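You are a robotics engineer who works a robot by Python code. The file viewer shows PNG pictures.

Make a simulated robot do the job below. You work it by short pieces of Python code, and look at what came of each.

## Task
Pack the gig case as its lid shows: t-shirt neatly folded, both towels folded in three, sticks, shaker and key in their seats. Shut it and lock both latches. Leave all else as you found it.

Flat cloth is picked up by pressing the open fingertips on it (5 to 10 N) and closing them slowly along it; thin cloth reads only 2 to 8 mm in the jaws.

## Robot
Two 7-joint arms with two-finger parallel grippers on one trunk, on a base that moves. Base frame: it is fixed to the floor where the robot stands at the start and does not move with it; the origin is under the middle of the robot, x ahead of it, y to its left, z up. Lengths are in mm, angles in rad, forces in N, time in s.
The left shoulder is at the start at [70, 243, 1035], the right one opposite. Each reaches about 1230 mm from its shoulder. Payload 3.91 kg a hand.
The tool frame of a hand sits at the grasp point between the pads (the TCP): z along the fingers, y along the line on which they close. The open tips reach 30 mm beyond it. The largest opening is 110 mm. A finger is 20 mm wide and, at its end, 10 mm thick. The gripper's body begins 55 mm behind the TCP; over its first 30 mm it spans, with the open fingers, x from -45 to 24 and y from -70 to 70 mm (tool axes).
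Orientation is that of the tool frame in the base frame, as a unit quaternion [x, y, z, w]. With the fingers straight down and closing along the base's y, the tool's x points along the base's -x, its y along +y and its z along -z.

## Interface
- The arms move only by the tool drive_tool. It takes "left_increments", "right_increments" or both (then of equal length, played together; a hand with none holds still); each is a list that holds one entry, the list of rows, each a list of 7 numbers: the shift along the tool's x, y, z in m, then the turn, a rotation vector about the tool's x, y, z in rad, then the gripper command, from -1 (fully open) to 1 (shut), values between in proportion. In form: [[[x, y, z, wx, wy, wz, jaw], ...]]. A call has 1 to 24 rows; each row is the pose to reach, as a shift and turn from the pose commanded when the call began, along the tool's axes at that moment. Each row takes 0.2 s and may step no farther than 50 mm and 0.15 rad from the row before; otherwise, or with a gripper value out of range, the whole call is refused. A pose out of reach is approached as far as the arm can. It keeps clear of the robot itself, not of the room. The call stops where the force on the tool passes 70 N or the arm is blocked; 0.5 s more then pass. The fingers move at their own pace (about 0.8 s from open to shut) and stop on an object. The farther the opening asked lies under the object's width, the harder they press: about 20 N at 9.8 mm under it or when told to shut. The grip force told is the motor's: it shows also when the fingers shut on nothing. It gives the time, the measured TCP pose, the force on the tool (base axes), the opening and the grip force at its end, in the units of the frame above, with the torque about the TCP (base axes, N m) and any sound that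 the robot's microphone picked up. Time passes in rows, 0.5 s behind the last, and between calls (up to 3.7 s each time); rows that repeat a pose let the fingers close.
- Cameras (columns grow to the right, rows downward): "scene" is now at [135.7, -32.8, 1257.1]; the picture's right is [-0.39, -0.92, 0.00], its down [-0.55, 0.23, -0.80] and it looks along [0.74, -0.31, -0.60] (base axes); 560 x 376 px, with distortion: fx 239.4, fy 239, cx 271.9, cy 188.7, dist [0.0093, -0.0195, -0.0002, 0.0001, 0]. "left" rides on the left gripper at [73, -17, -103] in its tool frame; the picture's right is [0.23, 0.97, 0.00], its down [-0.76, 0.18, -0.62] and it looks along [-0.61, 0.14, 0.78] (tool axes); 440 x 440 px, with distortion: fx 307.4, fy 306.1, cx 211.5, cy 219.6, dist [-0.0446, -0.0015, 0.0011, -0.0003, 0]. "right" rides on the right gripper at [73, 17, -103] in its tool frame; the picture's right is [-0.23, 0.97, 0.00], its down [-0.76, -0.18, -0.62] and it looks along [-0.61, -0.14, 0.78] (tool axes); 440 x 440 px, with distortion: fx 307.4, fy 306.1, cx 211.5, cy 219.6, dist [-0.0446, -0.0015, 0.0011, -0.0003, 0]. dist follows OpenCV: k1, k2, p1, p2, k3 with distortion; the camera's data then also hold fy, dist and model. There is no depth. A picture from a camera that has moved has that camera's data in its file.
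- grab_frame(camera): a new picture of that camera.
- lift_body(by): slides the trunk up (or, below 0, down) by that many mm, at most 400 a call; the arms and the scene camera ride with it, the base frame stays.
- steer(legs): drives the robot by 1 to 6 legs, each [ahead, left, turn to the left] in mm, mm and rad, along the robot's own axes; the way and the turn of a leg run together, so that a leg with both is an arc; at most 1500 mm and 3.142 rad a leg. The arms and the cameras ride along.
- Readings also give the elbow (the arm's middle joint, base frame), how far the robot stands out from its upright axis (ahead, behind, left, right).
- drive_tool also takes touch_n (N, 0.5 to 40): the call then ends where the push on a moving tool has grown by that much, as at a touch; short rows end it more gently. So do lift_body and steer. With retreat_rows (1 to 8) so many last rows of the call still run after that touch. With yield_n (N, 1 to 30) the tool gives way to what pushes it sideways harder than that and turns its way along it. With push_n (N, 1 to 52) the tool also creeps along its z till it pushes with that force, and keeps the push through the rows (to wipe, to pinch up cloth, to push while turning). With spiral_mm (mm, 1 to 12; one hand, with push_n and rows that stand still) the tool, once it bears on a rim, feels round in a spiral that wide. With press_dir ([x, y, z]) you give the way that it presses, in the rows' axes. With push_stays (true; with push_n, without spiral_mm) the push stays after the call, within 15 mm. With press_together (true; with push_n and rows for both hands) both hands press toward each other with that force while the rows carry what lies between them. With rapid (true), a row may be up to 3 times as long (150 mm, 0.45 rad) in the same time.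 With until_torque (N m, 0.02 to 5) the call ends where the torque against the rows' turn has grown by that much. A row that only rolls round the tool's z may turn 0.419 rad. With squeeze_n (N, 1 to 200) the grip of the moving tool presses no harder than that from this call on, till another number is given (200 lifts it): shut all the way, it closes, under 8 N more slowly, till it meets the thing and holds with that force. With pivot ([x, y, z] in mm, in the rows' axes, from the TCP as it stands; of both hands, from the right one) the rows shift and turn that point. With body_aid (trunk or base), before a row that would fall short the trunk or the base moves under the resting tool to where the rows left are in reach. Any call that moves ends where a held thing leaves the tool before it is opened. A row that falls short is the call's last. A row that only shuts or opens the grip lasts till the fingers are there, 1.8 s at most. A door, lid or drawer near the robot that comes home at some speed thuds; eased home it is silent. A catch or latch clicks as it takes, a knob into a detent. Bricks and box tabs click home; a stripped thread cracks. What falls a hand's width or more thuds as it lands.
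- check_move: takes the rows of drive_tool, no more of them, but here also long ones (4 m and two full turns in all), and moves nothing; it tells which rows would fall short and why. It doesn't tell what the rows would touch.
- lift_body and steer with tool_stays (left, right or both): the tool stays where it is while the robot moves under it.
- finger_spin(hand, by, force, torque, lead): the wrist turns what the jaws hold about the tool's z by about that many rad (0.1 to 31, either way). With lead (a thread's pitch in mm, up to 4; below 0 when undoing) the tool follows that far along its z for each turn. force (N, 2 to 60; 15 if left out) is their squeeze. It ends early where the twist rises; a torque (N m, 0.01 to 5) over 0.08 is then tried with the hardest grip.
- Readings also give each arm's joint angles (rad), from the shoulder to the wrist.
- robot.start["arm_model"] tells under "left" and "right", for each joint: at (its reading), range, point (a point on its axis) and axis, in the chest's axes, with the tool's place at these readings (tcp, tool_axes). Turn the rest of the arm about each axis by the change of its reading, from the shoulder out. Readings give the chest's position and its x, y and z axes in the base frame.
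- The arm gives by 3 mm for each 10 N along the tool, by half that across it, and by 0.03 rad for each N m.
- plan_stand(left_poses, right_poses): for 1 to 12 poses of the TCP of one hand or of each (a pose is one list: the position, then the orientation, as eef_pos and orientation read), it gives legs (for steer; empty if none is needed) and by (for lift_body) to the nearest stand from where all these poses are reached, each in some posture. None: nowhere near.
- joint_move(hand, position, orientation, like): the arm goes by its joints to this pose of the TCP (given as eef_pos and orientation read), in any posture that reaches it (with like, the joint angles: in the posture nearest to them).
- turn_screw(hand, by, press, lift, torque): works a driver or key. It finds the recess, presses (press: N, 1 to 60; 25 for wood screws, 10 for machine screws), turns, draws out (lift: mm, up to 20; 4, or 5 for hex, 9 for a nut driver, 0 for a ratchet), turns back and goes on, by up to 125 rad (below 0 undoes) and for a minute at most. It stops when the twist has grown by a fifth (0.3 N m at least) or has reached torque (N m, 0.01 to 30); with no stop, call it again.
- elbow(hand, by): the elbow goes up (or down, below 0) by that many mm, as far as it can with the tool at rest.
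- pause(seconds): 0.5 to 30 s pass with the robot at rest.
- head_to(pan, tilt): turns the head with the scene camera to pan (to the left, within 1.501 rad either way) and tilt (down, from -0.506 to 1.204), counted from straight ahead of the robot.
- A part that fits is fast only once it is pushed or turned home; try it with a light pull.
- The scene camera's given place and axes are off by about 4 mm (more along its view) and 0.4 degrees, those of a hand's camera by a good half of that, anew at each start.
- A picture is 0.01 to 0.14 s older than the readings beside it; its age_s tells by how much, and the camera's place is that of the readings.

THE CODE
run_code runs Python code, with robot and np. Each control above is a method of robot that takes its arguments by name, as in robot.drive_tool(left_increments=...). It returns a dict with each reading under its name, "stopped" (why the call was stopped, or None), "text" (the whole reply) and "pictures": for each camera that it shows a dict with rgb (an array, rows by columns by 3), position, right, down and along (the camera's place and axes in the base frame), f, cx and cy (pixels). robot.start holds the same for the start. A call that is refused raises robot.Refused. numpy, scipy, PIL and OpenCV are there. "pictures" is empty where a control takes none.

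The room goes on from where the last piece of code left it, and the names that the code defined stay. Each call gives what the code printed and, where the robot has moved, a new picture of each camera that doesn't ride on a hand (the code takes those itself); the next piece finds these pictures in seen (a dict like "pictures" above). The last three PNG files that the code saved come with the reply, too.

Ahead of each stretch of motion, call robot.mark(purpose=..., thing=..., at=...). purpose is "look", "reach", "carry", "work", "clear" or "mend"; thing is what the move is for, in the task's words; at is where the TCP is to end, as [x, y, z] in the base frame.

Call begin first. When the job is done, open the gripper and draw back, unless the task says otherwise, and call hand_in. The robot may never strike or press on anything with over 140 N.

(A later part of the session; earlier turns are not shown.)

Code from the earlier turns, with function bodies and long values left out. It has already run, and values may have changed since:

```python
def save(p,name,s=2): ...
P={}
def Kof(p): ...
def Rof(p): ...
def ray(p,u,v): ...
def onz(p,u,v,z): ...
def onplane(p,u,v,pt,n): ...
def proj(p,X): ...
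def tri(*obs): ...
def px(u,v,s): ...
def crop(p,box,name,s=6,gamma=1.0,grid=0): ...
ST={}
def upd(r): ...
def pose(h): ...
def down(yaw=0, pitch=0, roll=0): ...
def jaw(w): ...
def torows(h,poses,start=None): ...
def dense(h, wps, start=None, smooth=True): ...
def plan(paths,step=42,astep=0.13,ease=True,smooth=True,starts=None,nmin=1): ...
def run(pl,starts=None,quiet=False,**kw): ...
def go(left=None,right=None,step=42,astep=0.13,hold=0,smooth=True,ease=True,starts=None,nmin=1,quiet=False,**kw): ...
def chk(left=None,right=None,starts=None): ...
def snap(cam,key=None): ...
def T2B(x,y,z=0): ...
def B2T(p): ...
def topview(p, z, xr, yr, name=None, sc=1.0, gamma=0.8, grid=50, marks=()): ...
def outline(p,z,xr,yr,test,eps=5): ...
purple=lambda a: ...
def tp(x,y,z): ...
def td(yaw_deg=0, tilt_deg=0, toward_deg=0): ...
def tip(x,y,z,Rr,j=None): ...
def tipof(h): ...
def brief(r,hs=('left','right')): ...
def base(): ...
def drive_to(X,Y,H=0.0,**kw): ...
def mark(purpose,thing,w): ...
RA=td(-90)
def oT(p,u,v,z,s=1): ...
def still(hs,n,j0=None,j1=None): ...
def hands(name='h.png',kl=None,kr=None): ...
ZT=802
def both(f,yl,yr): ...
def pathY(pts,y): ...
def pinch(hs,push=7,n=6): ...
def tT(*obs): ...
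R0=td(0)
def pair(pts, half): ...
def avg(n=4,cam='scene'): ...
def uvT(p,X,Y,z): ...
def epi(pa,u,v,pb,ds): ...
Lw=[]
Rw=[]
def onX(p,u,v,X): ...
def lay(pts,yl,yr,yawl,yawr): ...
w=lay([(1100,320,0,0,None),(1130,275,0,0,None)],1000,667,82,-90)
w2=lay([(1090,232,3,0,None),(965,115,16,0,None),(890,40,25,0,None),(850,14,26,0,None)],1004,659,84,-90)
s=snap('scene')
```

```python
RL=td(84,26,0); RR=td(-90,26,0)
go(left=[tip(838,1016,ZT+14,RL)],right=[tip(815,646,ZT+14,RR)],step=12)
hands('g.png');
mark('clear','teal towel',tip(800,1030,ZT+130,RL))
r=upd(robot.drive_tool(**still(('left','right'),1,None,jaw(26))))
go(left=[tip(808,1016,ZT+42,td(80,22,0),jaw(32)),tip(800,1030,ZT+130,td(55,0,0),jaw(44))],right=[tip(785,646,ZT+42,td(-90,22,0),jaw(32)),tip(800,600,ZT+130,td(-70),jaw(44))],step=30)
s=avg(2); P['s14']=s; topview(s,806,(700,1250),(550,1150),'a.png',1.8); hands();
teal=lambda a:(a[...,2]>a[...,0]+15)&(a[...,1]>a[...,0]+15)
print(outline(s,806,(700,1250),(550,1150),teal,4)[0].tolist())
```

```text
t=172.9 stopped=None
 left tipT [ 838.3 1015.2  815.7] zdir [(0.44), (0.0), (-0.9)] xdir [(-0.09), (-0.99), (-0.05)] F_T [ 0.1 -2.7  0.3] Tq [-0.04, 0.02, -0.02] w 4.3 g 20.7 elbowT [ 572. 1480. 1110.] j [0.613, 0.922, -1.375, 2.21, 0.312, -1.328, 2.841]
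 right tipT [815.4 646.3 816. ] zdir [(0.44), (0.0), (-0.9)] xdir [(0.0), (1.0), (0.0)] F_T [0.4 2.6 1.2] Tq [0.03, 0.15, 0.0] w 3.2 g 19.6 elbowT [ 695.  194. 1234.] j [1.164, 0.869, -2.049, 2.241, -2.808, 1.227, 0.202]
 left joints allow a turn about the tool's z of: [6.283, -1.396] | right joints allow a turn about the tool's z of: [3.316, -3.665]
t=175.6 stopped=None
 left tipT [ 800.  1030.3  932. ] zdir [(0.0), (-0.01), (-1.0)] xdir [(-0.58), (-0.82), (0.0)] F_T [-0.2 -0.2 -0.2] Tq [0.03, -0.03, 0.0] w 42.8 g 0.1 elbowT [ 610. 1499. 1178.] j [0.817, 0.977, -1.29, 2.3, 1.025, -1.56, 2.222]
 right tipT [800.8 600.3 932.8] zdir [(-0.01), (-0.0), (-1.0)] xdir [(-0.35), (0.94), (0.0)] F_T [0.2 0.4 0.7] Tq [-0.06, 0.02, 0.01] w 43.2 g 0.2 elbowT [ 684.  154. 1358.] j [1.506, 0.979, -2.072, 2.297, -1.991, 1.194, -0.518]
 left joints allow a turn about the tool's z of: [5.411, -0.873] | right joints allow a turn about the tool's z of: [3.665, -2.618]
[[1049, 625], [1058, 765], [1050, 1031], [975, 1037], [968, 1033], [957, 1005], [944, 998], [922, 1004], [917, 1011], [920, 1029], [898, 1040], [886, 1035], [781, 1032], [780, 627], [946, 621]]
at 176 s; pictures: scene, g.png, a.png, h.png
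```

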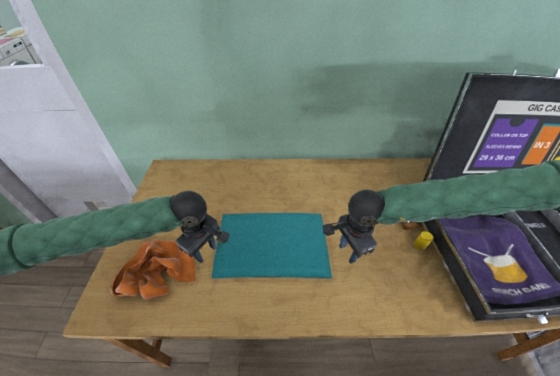

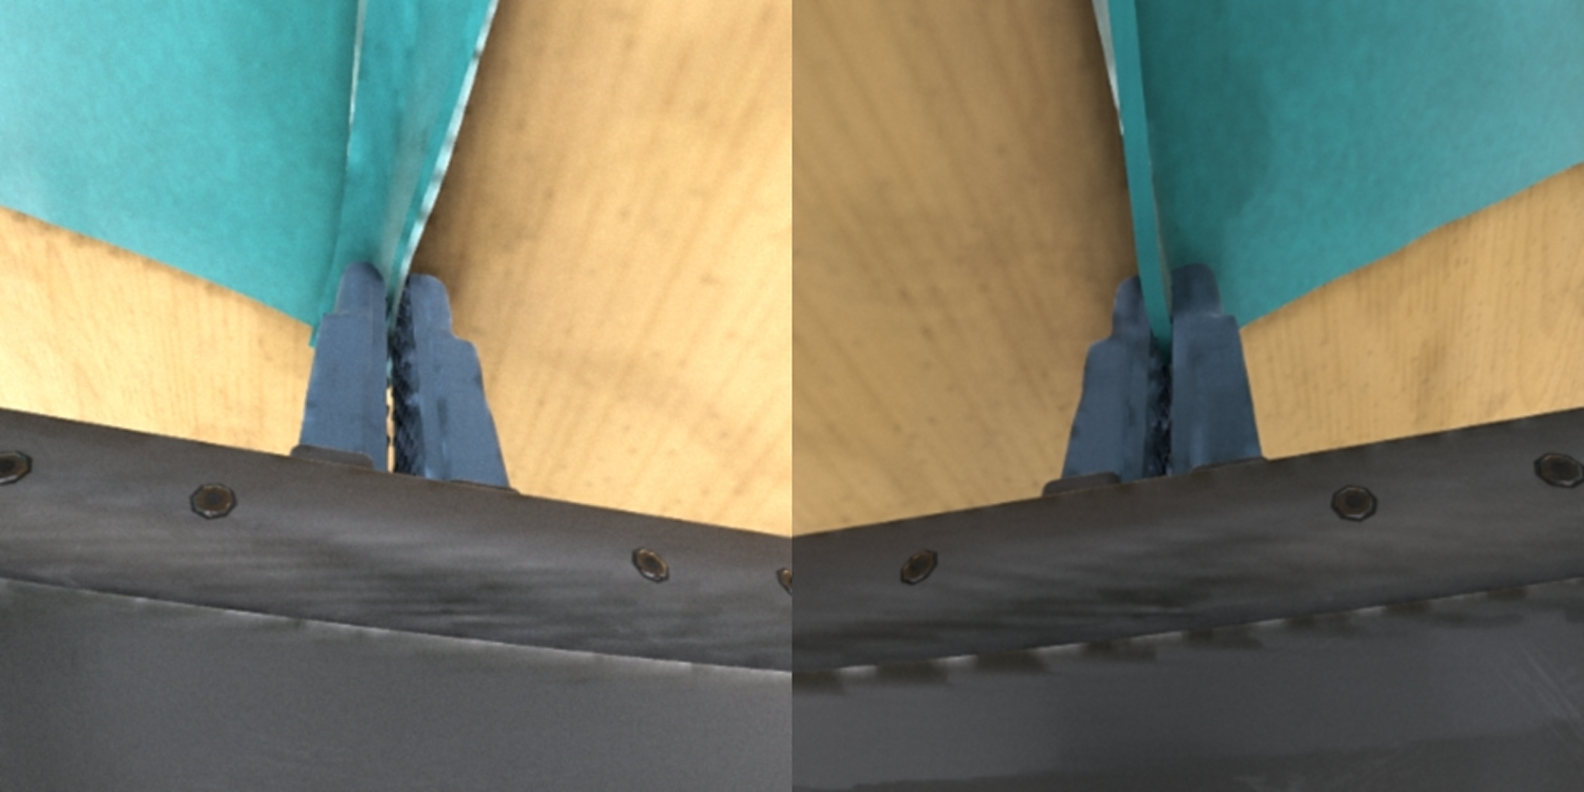

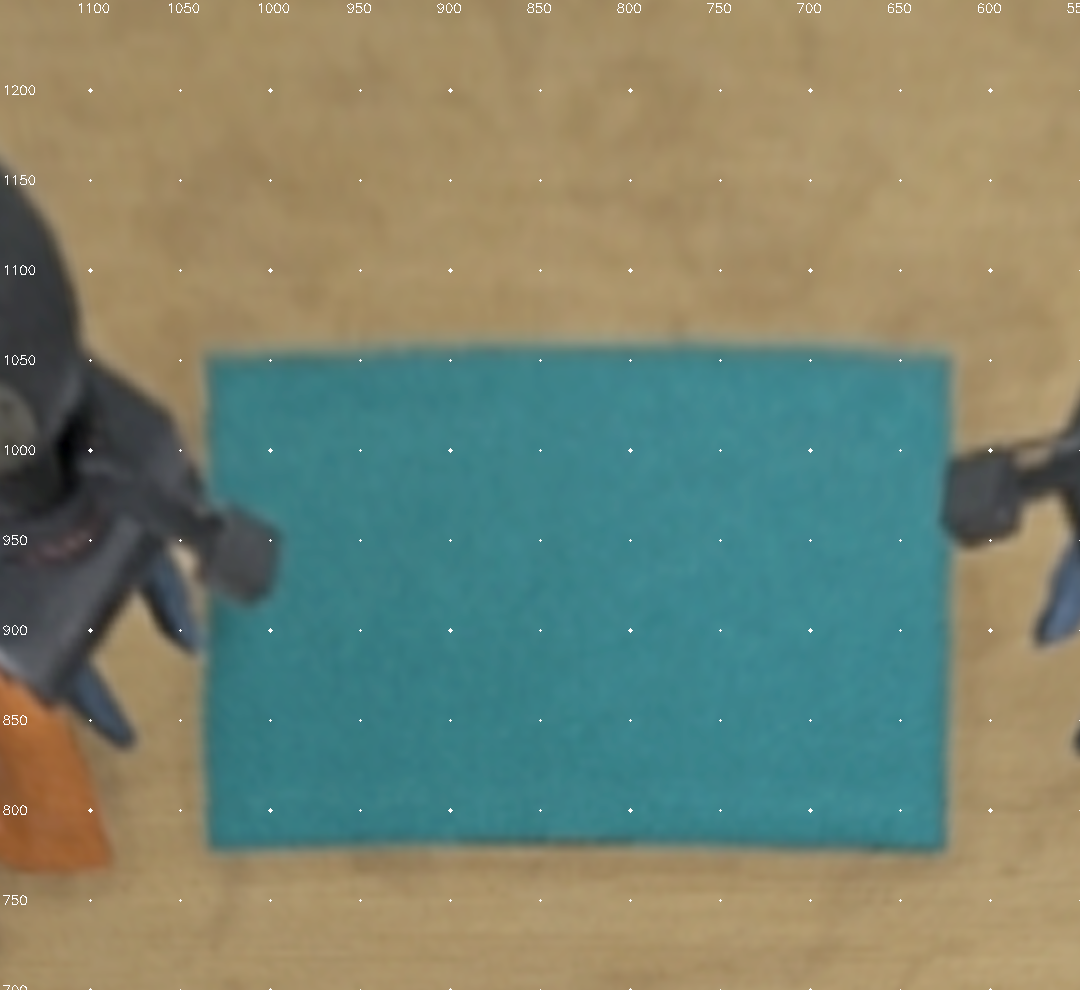

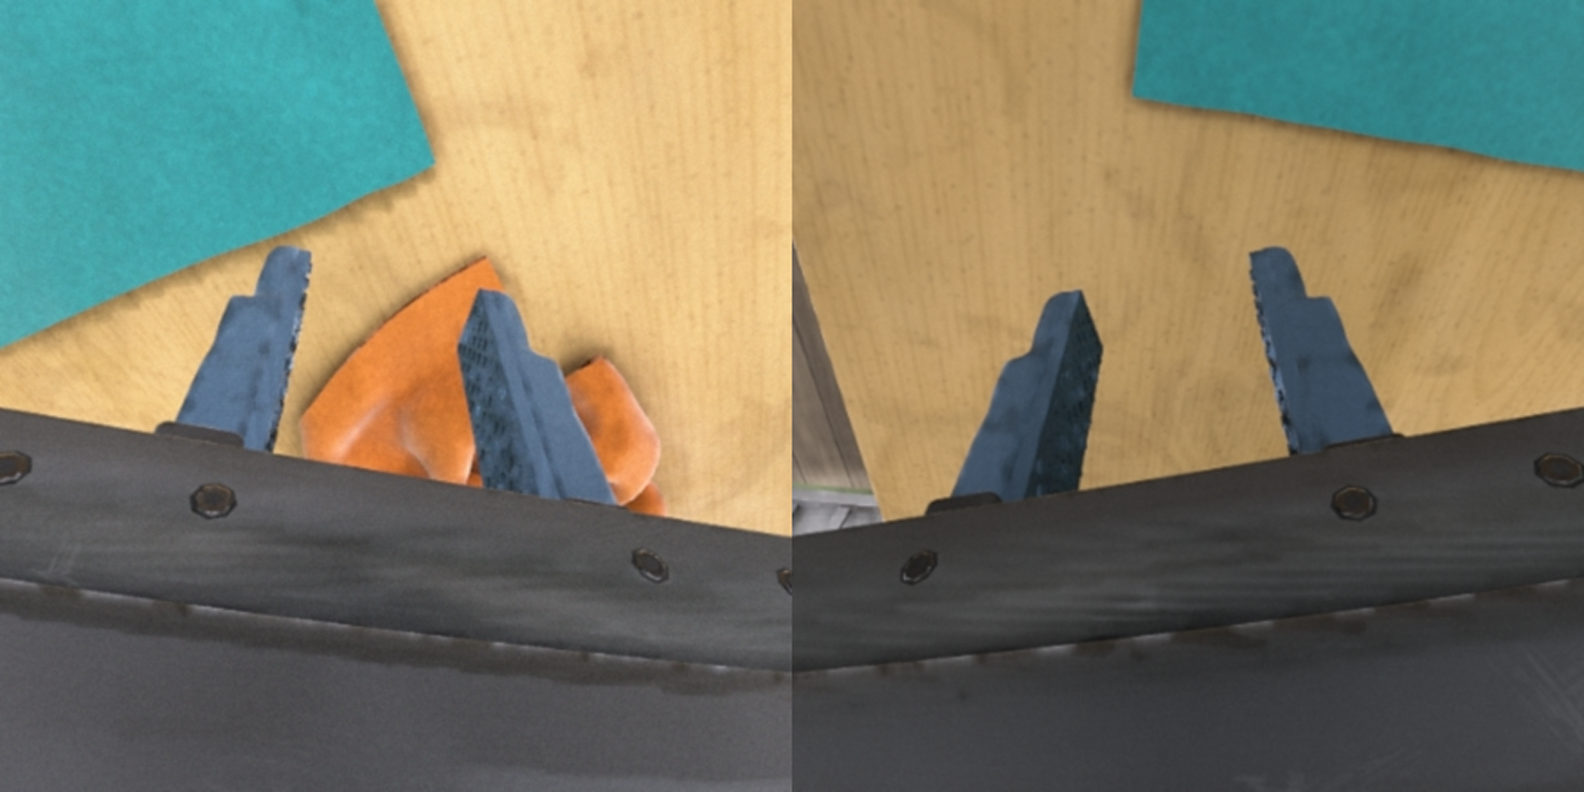

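```python
def nf(pts,xn,xf):
    # pts (Y,h,tilt,toward,jaw); left hand near, right hand far
    return dict(left=[tip(xn,y,ZT+h,td(0,t,to),j) for y,h,t,to,j in pts],right=[tip(xf,y,ZT+h,td(0,t,to),j) for y,h,t,to,j in pts])
wl=[tip(800,1015,ZT+70,td(15),jaw(40)),tip(802,1009,ZT+25,R0,jaw(40)),tip(802,1009,ZT+7,R0)]
wr=[tip(1020,900,ZT+100,td(-15),jaw(40)),tip(1030,1009,ZT+30,R0,jaw(40)),tip(1030,1009,ZT+7,R0)]
f=nf([(1000,25,0,90,None),(960,65,8,90,None),(915,75,16,90,None),(875,55,24,90,None),(846,19,26,90,None)],801,1031)
chk(left=wl+f['left'],right=wr+f['right'])
mark('reach','teal towel',wl[-1])
go(left=wl,right=wr,step=34)
mark('work','teal towel',f['left'][-1])
pinch(('left','right'),8,4)
s=avg(2); topview(s,806,(700,1250),(550,1150),'a.png',1.8); hands();
```

```text
every row is in reach
t=180.1 stopped=None
 left tipT [ 802.  1009.4  808.8] zdir [(0.0), (-0.0), (-1.0)] xdir [(-1.0), (-0.0), (-0.0)] F_T [ 0.1 -0.2 -0.2] Tq [0.02, 0.01, 0.01] w 40.0 g 0.0 elbowT [ 632. 1468. 1147.] j [0.82, 0.89, -1.506, 2.14, 0.874, -1.395, 1.302]
 right tipT [1032.5 1008.2  809.3] zdir [(0.01), (-0.0), (-1.0)] xdir [(-1.0), (0.01), (-0.01)] F_T [0.1 0.1 0.1] Tq [-0.03, 0.02, 0.01] w 40.0 g 0.0 elbowT [ 884.  579. 1265.] j [1.351, 0.073, -1.981, 1.342, -1.723, 1.105, -1.782]
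 left joints allow a turn about the tool's z of: [4.712, -2.967] | right joints allow a turn about the tool's z of: [4.887, -1.047]
t=181.1 stopped=None
 left tipT [ 801.8 1009.2  803.7] zdir [(0.0), (-0.0), (-1.0)] xdir [(-1.0), (-0.0), (-0.0)] F_T [0.8 0.8 6.4] Tq [0.01, -0.02, 0.02] w 40.0 g 0.0 elbowT [ 631. 1467. 1145.] j [0.813, 0.887, -1.506, 2.129, 0.869, -1.388, 1.299]
 right tipT [1032.5 1008.   804.3] zdir [(0.01), (-0.0), (-1.0)] xdir [(-1.0), (0.01), (-0.01)] F_T [-0.2 -0.3  6.8] Tq [0.02, -0.01, 0.02] w 40.0 g 0.1 elbowT [ 884.  581. 1261.] j [1.344, 0.07, -1.983, 1.33, -1.724, 1.101, -1.787]
 left joints allow a turn about the tool's z of: [4.712, -2.967] | right joints allow a turn about the tool's z of: [4.887, -1.047]
t=187.7 stopped=None
 left tipT [ 802.1 1009.2  803.5] zdir [(-0.0), (-0.0), (-1.0)] xdir [(-1.0), (-0.0), (0.0)] F_T [-0.4 -1.4  7.5] Tq [-0.04, -0.04, 0.01] w 8.3 g 2.0 elbowT [ 631. 1467. 1145.] j [0.812, 0.888, -1.503, 2.128, 0.876, -1.386, 1.292]
 right tipT [1032.8 1007.8  804.3] zdir [(0.01), (-0.0), (-1.0)] xdir [(-1.0), (0.0), (-0.01)] F_T [1.1 0.2 7.8] Tq [-0.01, -0.02, 0.03] w 5.0 g 20.1 elbowT [ 883.  582. 1261.] j [1.344, 0.068, -1.983, 1.326, -1.721, 1.107, -1.796]
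 left joints allow a turn about the tool's z of: [4.712, -2.967] | right joints allow a turn about the tool's z of: [4.887, -1.047]
at 188 s; pictures: scene, a.png, h.png
```

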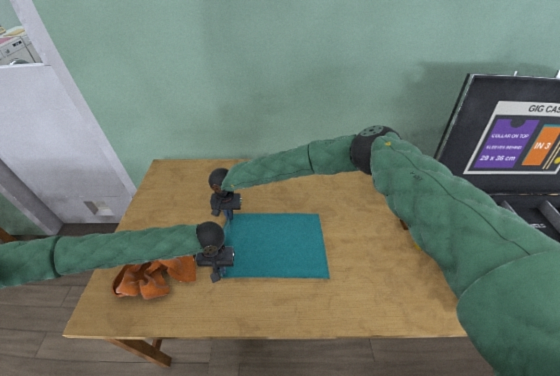

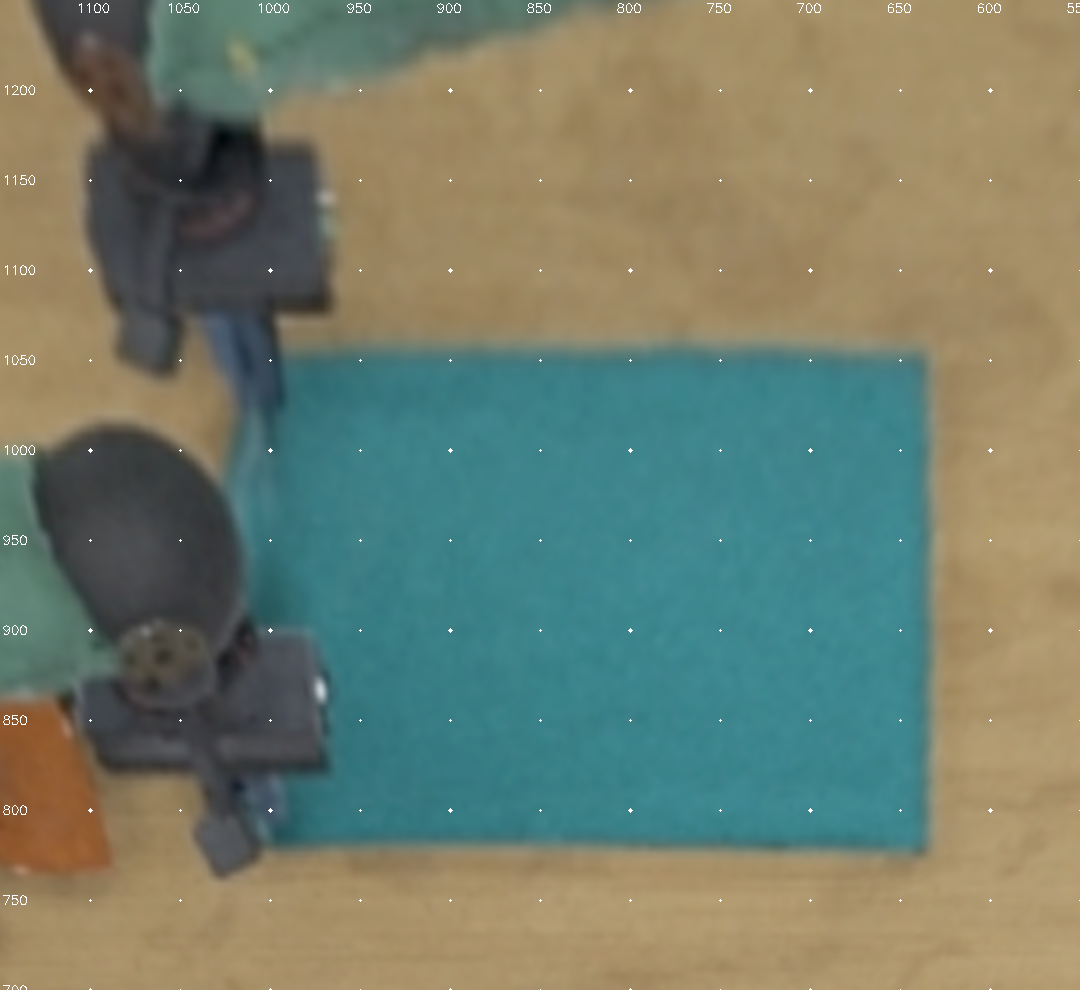

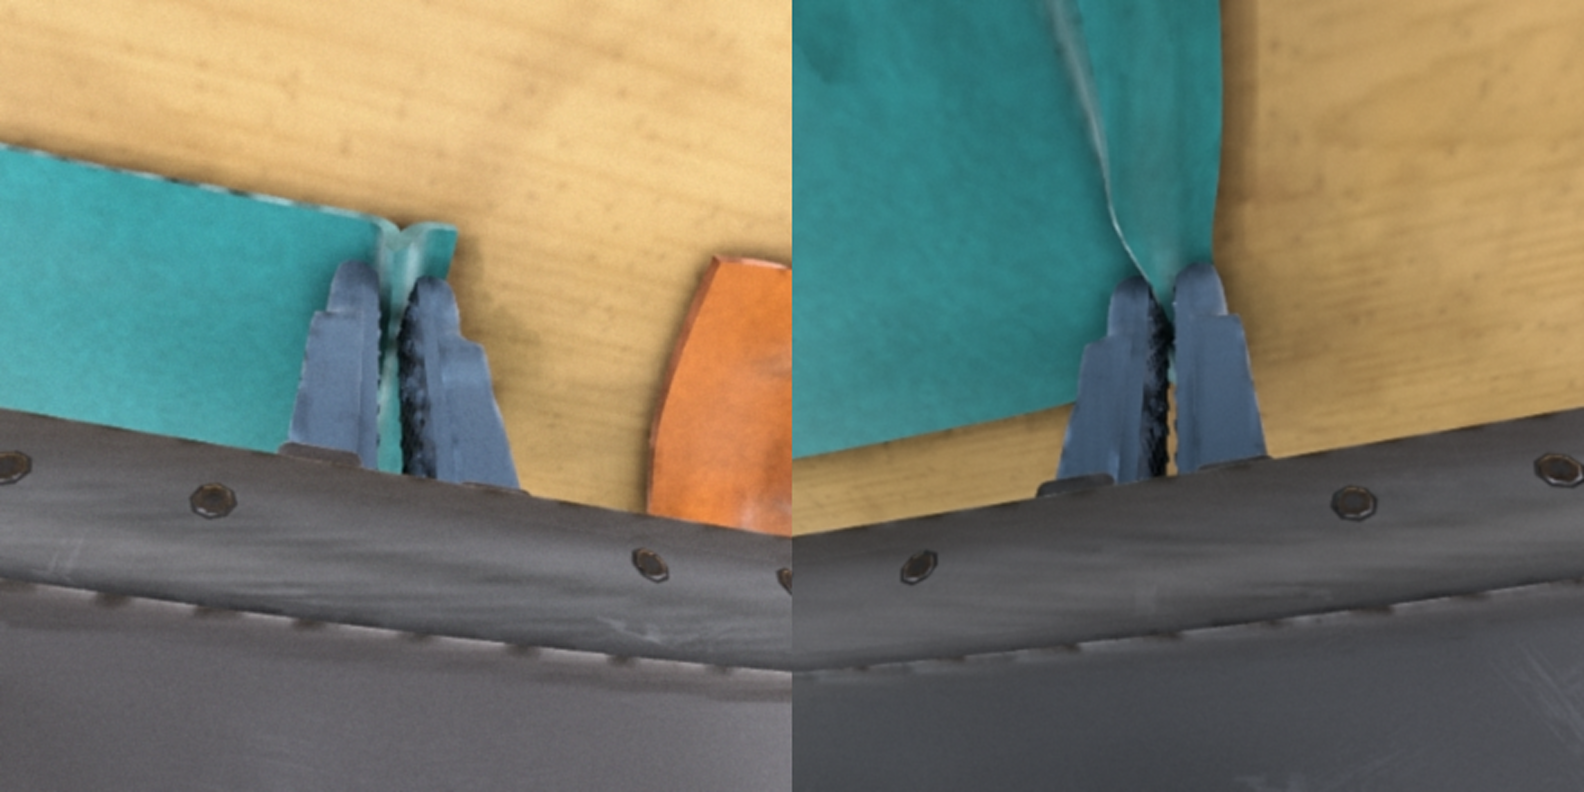

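```python
f=nf([(1002,22,0,90,None),(960,66,8,90,None),(910,78,16,90,None),(868,58,24,90,None),(834,19,26,90,None)],801,1033)
go(**f,step=18)
s=avg(2); topview(s,812,(700,1250),(550,1150),'a.png',1.8); hands();
```

```text
t=191.8 stopped=None
 left tipT [800.5 833.6 816.5] zdir [(-0.0), (0.45), (-0.89)] xdir [(-1.0), (-0.0), (0.0)] F_T [ 0.  -0.4  1. ] Tq [0.0, 0.01, 0.01] w 4.3 g 18.1 elbowT [ 833. 1211. 1174.] j [1.152, 0.33, -1.901, 1.908, 1.087, -1.756, 1.726]
 right tipT [1032.4  834.   817. ] zdir [(-0.0), (0.44), (-0.9)] xdir [(-1.0), (0.0), (0.01)] F_T [-0.8 -0.   0.9] Tq [-0.01, -0.11, -0.01] w 4.7 g 20.1 elbowT [ 811.  336. 1236.] j [1.248, 0.543, -1.841, 1.604, -1.632, 0.744, -2.131]
 left joints allow a turn about the tool's z of: [4.887, -1.396] | right joints allow a turn about the tool's z of: [5.236, -0.698]
at 192 s; pictures: scene, a.png, h.png
```

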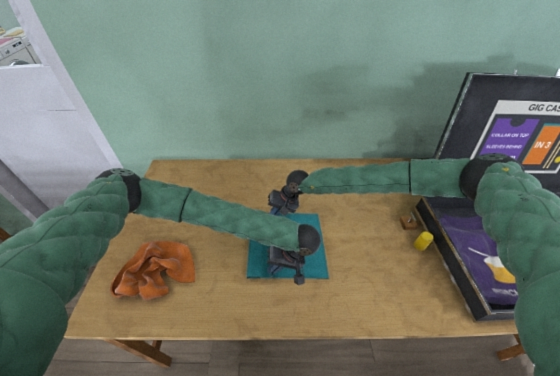

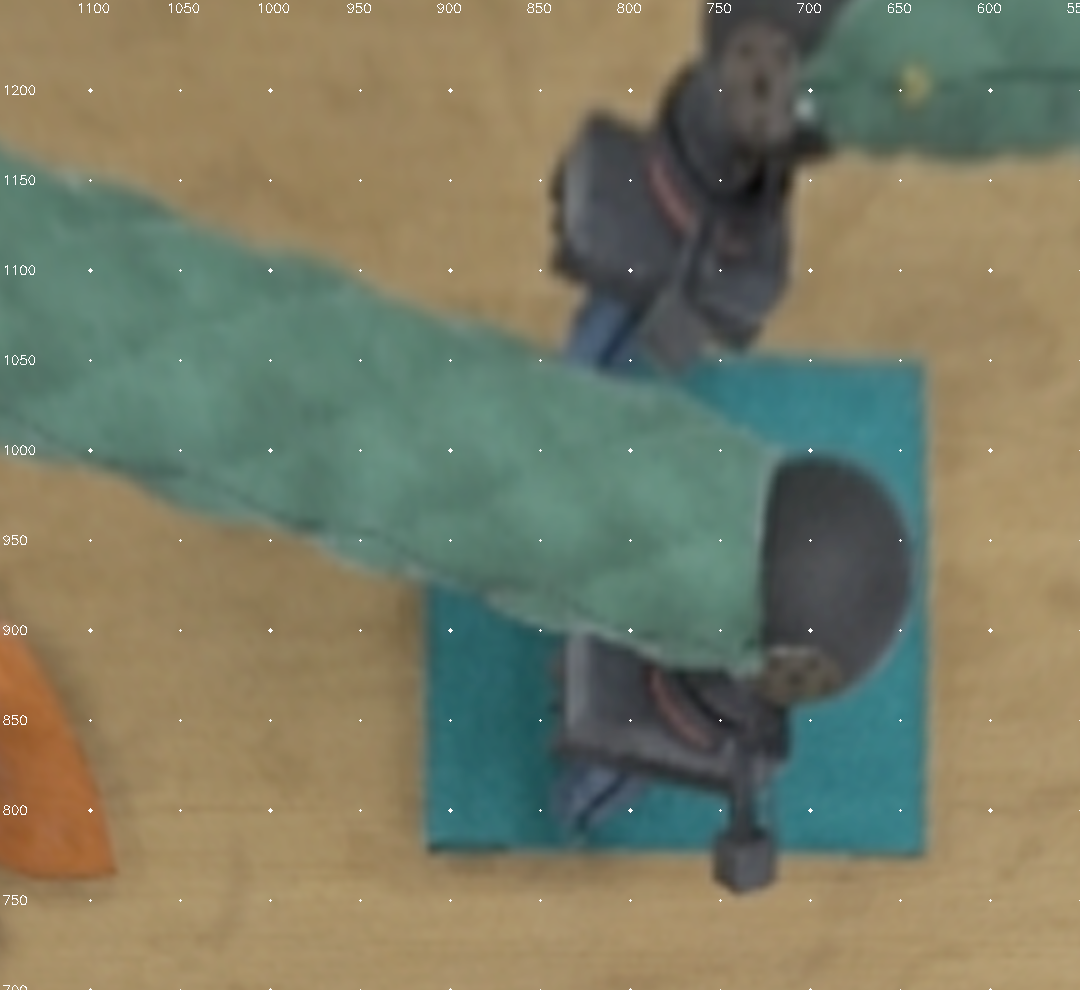

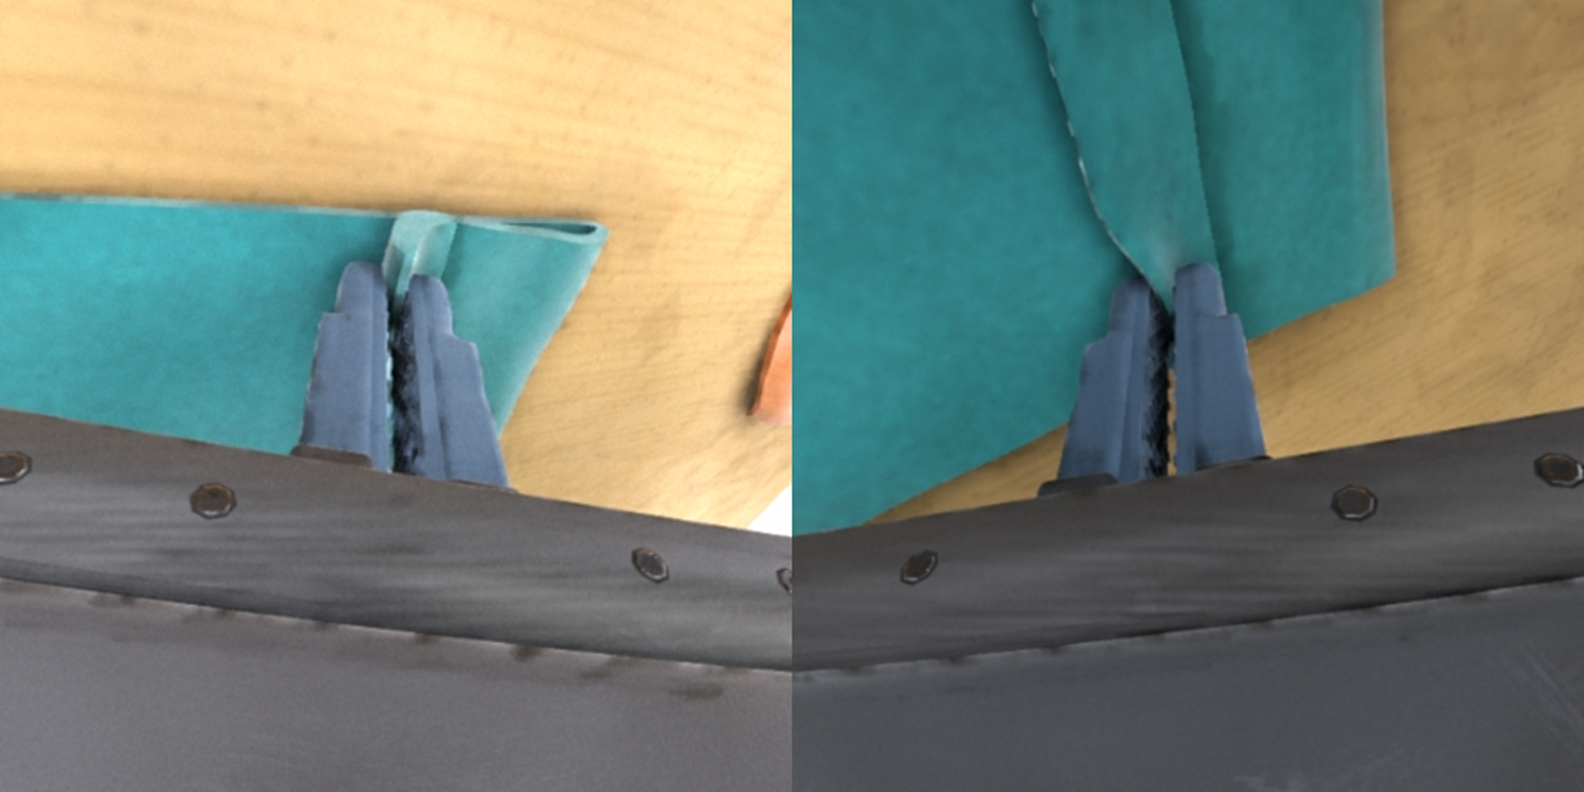

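```python
mark('reach','teal towel',tip(802,661,ZT+7,R0))
r=upd(robot.drive_tool(**still(('left','right'),1,None,jaw(22))))
f=nf([(805,42,22,90,jaw(28)),(730,60,8,90,jaw(40)),(662,28,0,90,jaw(40))],802,1031)
go(**f,step=26)
s=avg(2); topview(s,810,(700,1250),(550,1150),'a.png',1.8); a,b=hands();
topview(a,808,(740,900),(600,940),'b.png',3,grid=20);
```

```text
t=199.1 stopped=None
 left tipT [801.3 662.7 830.2] zdir [(-0.0), (-0.0), (-1.0)] xdir [(-1.0), (0.0), (0.0)] F_T [-0.  -0.2 -0.4] Tq [0.03, -0.01, 0.01] w 40.3 g 0.1 elbowT [ 826. 1159. 1135.] j [1.068, 0.232, -1.744, 1.859, 1.007, -1.454, 1.705]
 right tipT [1030.6  661.6  831.1] zdir [(0.0), (-0.0), (-1.0)] xdir [(-1.0), (0.0), (-0.0)] F_T [0.1 0.1 0.8] Tq [-0.01, 0.03, 0.01] w 40.3 g 0.1 elbowT [ 805.  290. 1316.] j [1.424, 0.637, -2.026, 1.693, -1.794, 1.051, -1.998]
 left joints allow a turn about the tool's z of: [4.887, -2.094] | right joints allow a turn about the tool's z of: [5.061, -0.873]
at 199 s; pictures: scene, a.png, h.png, b.png
```

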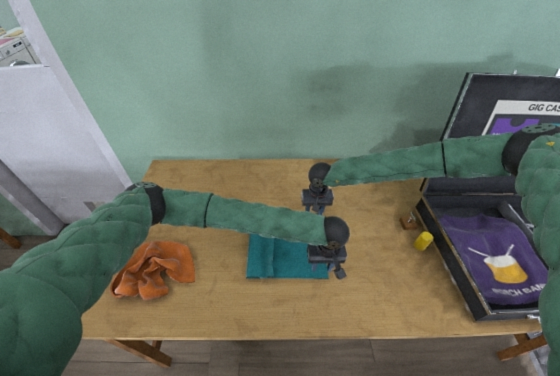

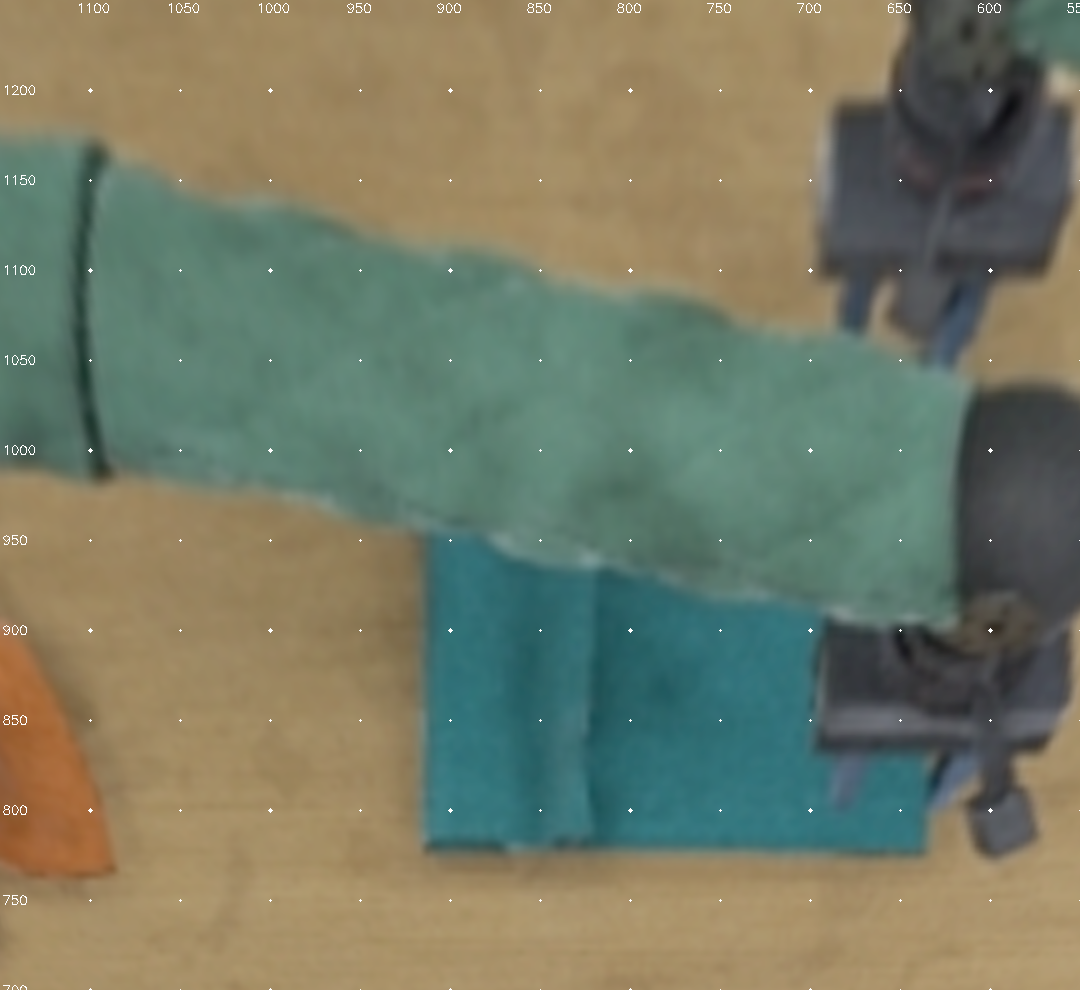

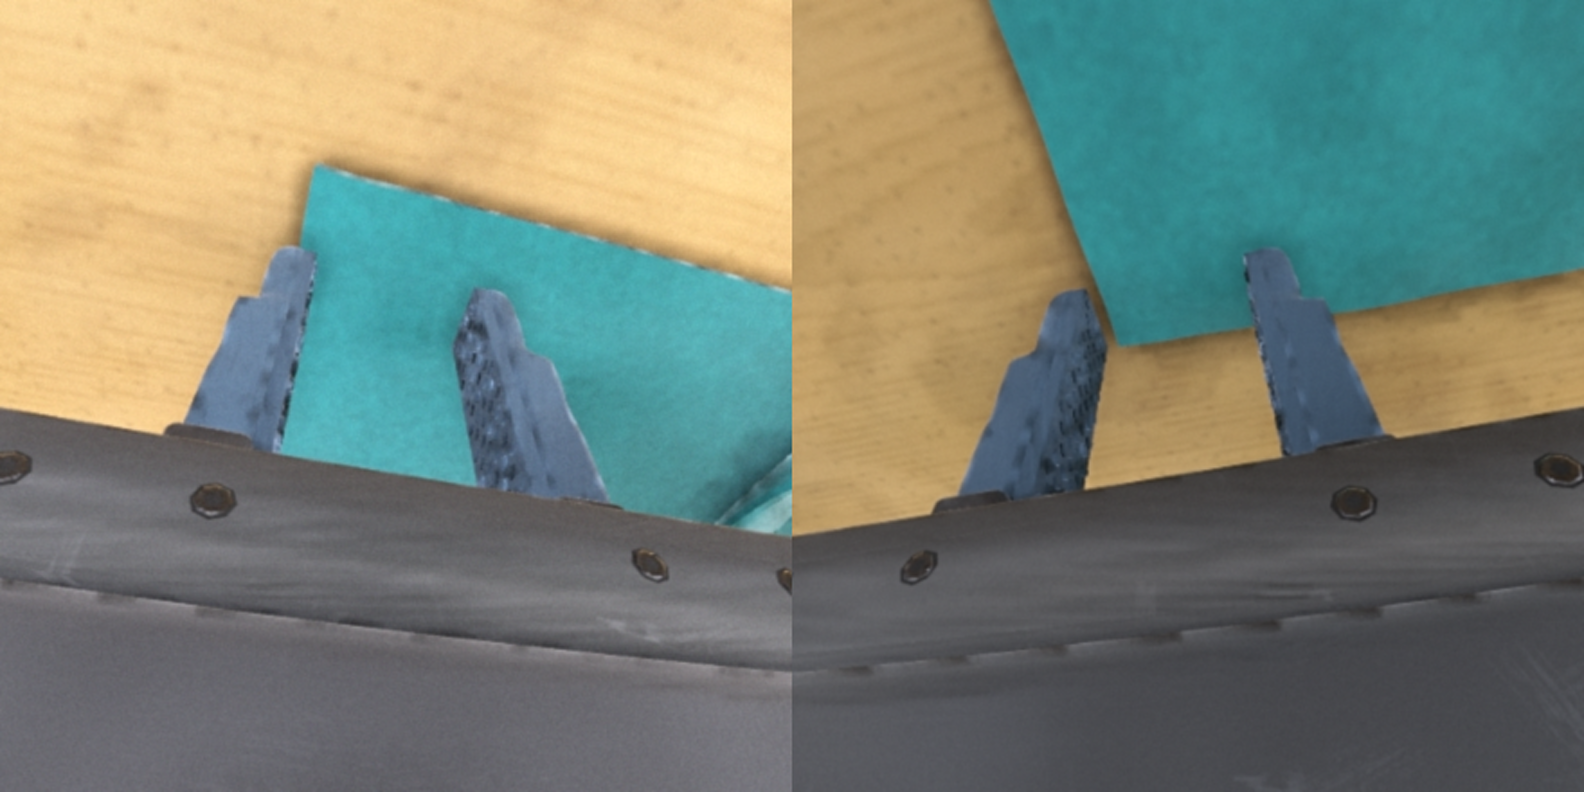

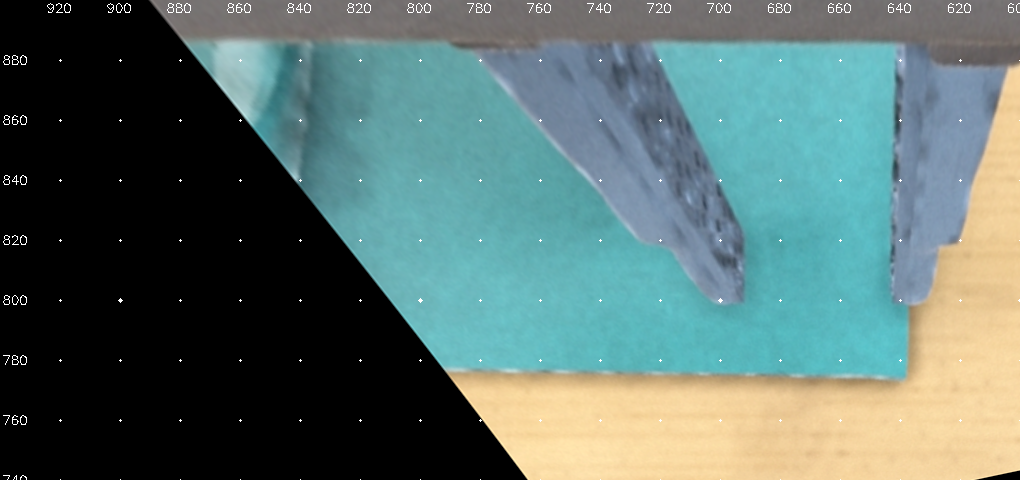

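```python
mark('mend','teal towel',tip(815,850,ZT+30,R0))
go(left=[tip(805,760,ZT+45,R0,jaw(60)),tip(815,845,ZT+38,R0,jaw(70))],right=[tip(1025,760,ZT+45,R0,jaw(60)),tip(1015,845,ZT+38,R0,jaw(70))],step=30)
a=avg(2,'left'); b=avg(2,'right'); P['l7']=a;P['r7']=b; crop(a,(0,0,440,280),'a.png',3,1.0,20); crop(b,(0,0,440,280),'b.png',3,0.8,20)
```

```text
t=201.9 stopped=None
 left tipT [815.4 845.3 840.7] zdir [(0.01), (-0.0), (-1.0)] xdir [(-1.0), (0.0), (-0.01)] F_T [-0.1  0.  -0.3] Tq [0.0, -0.01, 0.01] w 68.4 g 0.0 elbowT [ 782. 1333. 1181.] j [1.11, 0.574, -1.77, 2.07, 0.988, -1.381, 1.593]
 right tipT [1015.7  845.   839.7] zdir [(-0.0), (-0.01), (-1.0)] xdir [(-1.0), (0.0), (0.0)] F_T [-0.3 -0.   0.6] Tq [0.0, -0.05, 0.01] w 68.4 g 0.0 elbowT [ 865.  422. 1296.] j [1.401, 0.368, -1.983, 1.623, -1.782, 1.117, -1.805]
 left joints allow a turn about the tool's z of: [4.887, -2.094] | right joints allow a turn about the tool's z of: [5.411, -1.047]
at 202 s; pictures: scene, a.png, b.png
```

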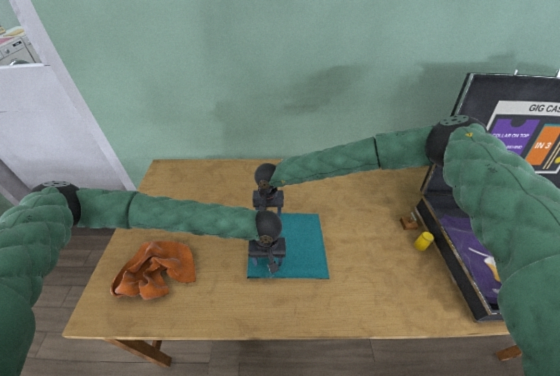

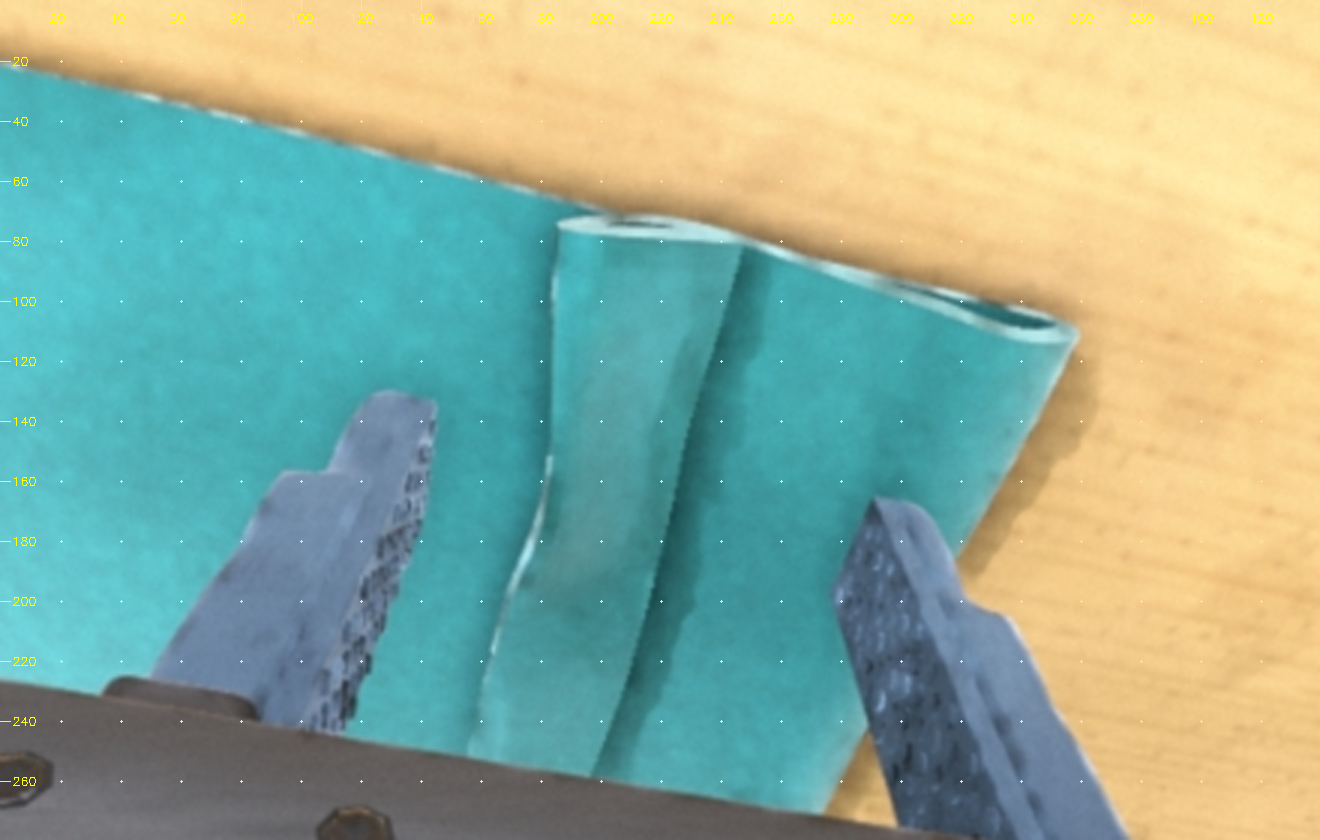

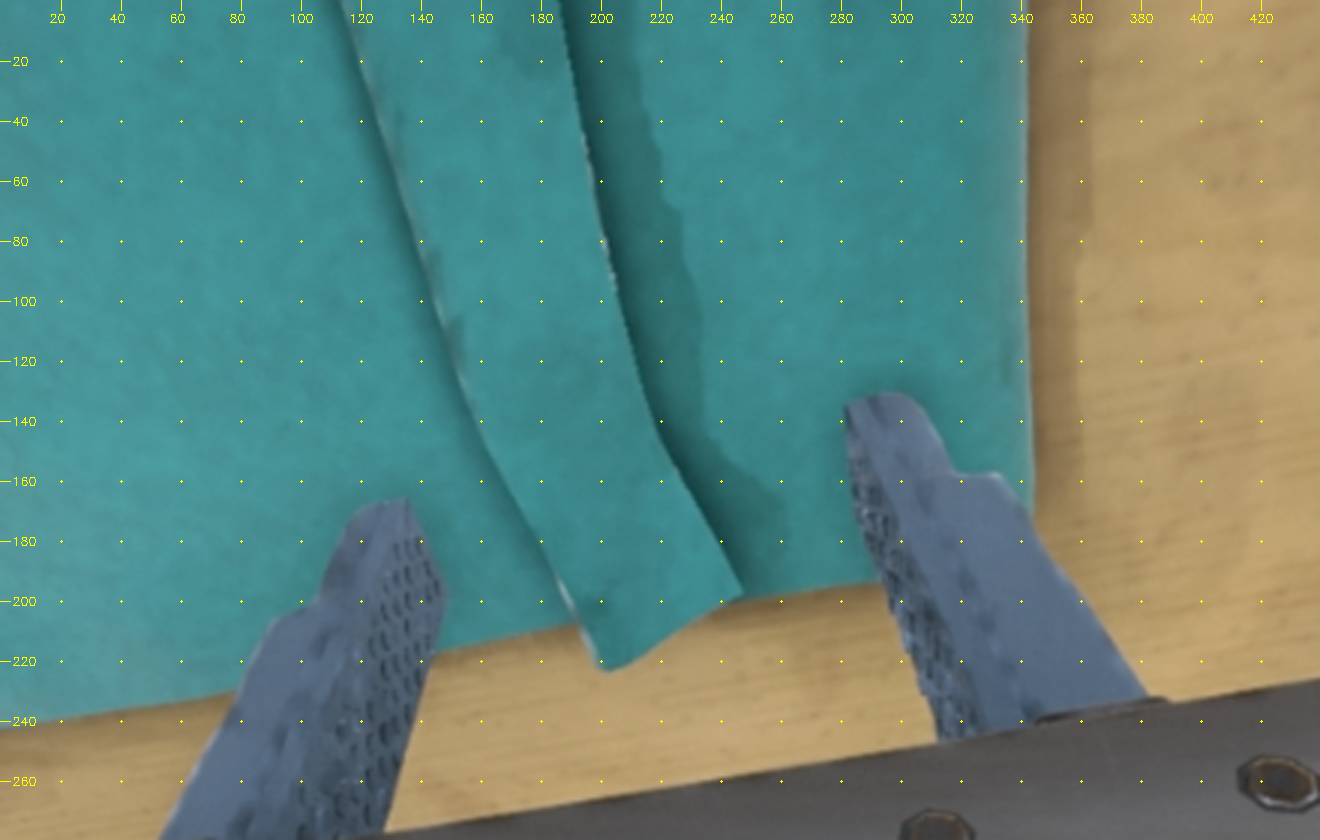

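```python
go(left=[tip(815,840,810.5,R0),tip(815,800,810,R0)],right=[tip(1015,840,811,R0),tip(1015,800,810.5,R0)],step=14,smooth=False)
a=avg(1,'left'); b=avg(1,'right'); crop(a,(0,0,440,280),'a.png',2,1.0); crop(b,(0,0,440,280),'b.png',2,0.8)
```

```text
t=204.1 stopped=None
 left tipT [814.9 798.7 809.5] zdir [(-0.0), (0.0), (-1.0)] xdir [(-1.0), (0.0), (0.0)] F_T [0.1 0.2 0.3] Tq [0.06, 0.0, 0.0] w 68.4 g 0.1 elbowT [ 794. 1284. 1154.] j [1.073, 0.475, -1.777, 1.977, 0.972, -1.382, 1.613]
 right tipT [1014.7  800.3  810.4] zdir [(0.0), (0.0), (-1.0)] xdir [(-1.0), (0.0), (-0.0)] F_T [-0.2 -0.3  0.7] Tq [0.04, 0.01, 0.01] w 68.4 g 0.0 elbowT [ 851.  390. 1284.] j [1.374, 0.431, -2.004, 1.632, -1.824, 1.07, -1.836]
 left joints allow a turn about the tool's z of: [4.887, -2.443] | right joints allow a turn about the tool's z of: [5.061, -1.047]
at 204 s; pictures: scene, a.png, b.png
```

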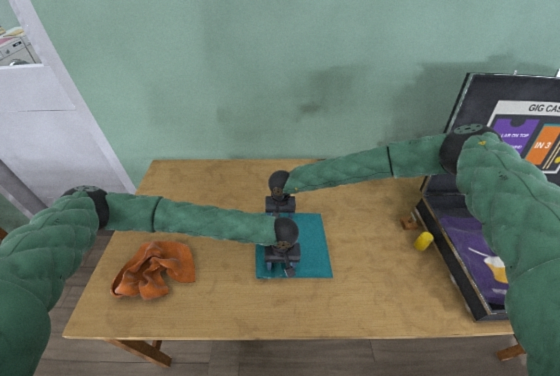

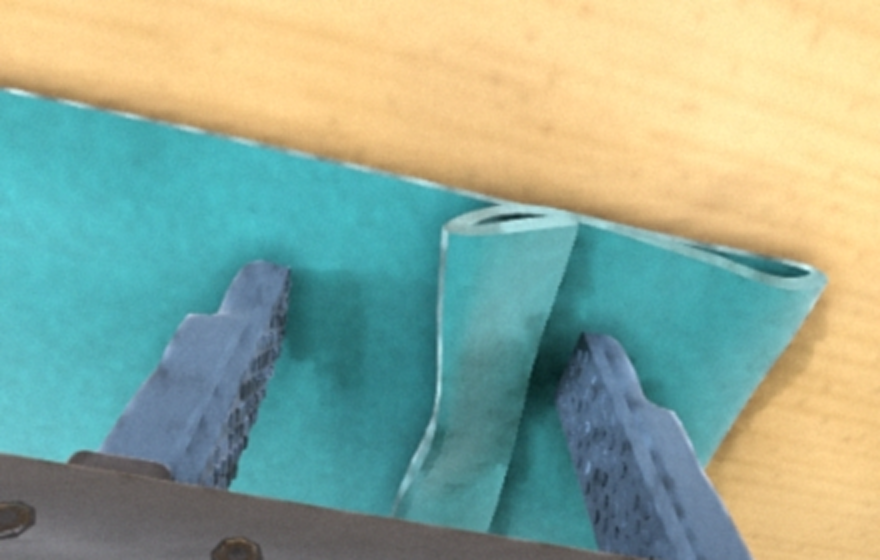

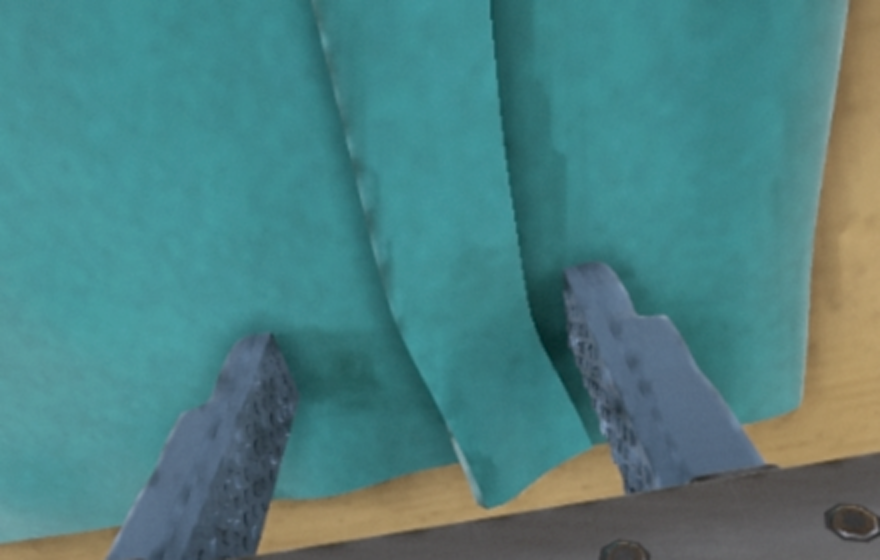

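```python
go(left=[tip(815,790,817,R0),tip(815,778,830,R0),tip(815,760,838,R0)],right=[tip(1015,791,818,R0),tip(1015,779,831,R0),tip(1015,761,838,R0)],step=9)
a=avg(1,'left'); b=avg(1,'right'); crop(a,(0,0,440,280),'a.png',2,1.0); crop(b,(0,0,440,280),'b.png',2,0.8)
s=avg(2); topview(s,810,(700,1250),(550,1150),'c.png',1.5);
```

```text
t=206.6 stopped=None
 left tipT [815.1 761.2 838.7] zdir [(-0.0), (0.0), (-1.0)] xdir [(-1.0), (0.0), (0.0)] F_T [ 0.1  0.1 -0.4] Tq [0.0, 0.02, 0.0] w 68.4 g 0.0 elbowT [ 812. 1253. 1160.] j [1.101, 0.412, -1.754, 1.977, 1.014, -1.424, 1.651]
 right tipT [1015.4  760.6  837.7] zdir [(-0.0), (0.0), (-1.0)] xdir [(-1.0), (0.0), (0.0)] F_T [-0.3 -0.3  0.4] Tq [0.03, -0.02, 0.01] w 68.4 g 0.0 elbowT [ 839.  353. 1305.] j [1.412, 0.506, -1.998, 1.689, -1.798, 1.087, -1.873]
 left joints allow a turn about the tool's z of: [4.887, -2.094] | right joints allow a turn about the tool's z of: [5.061, -1.047]
at 207 s; pictures: scene, a.png, b.png, c.png
```

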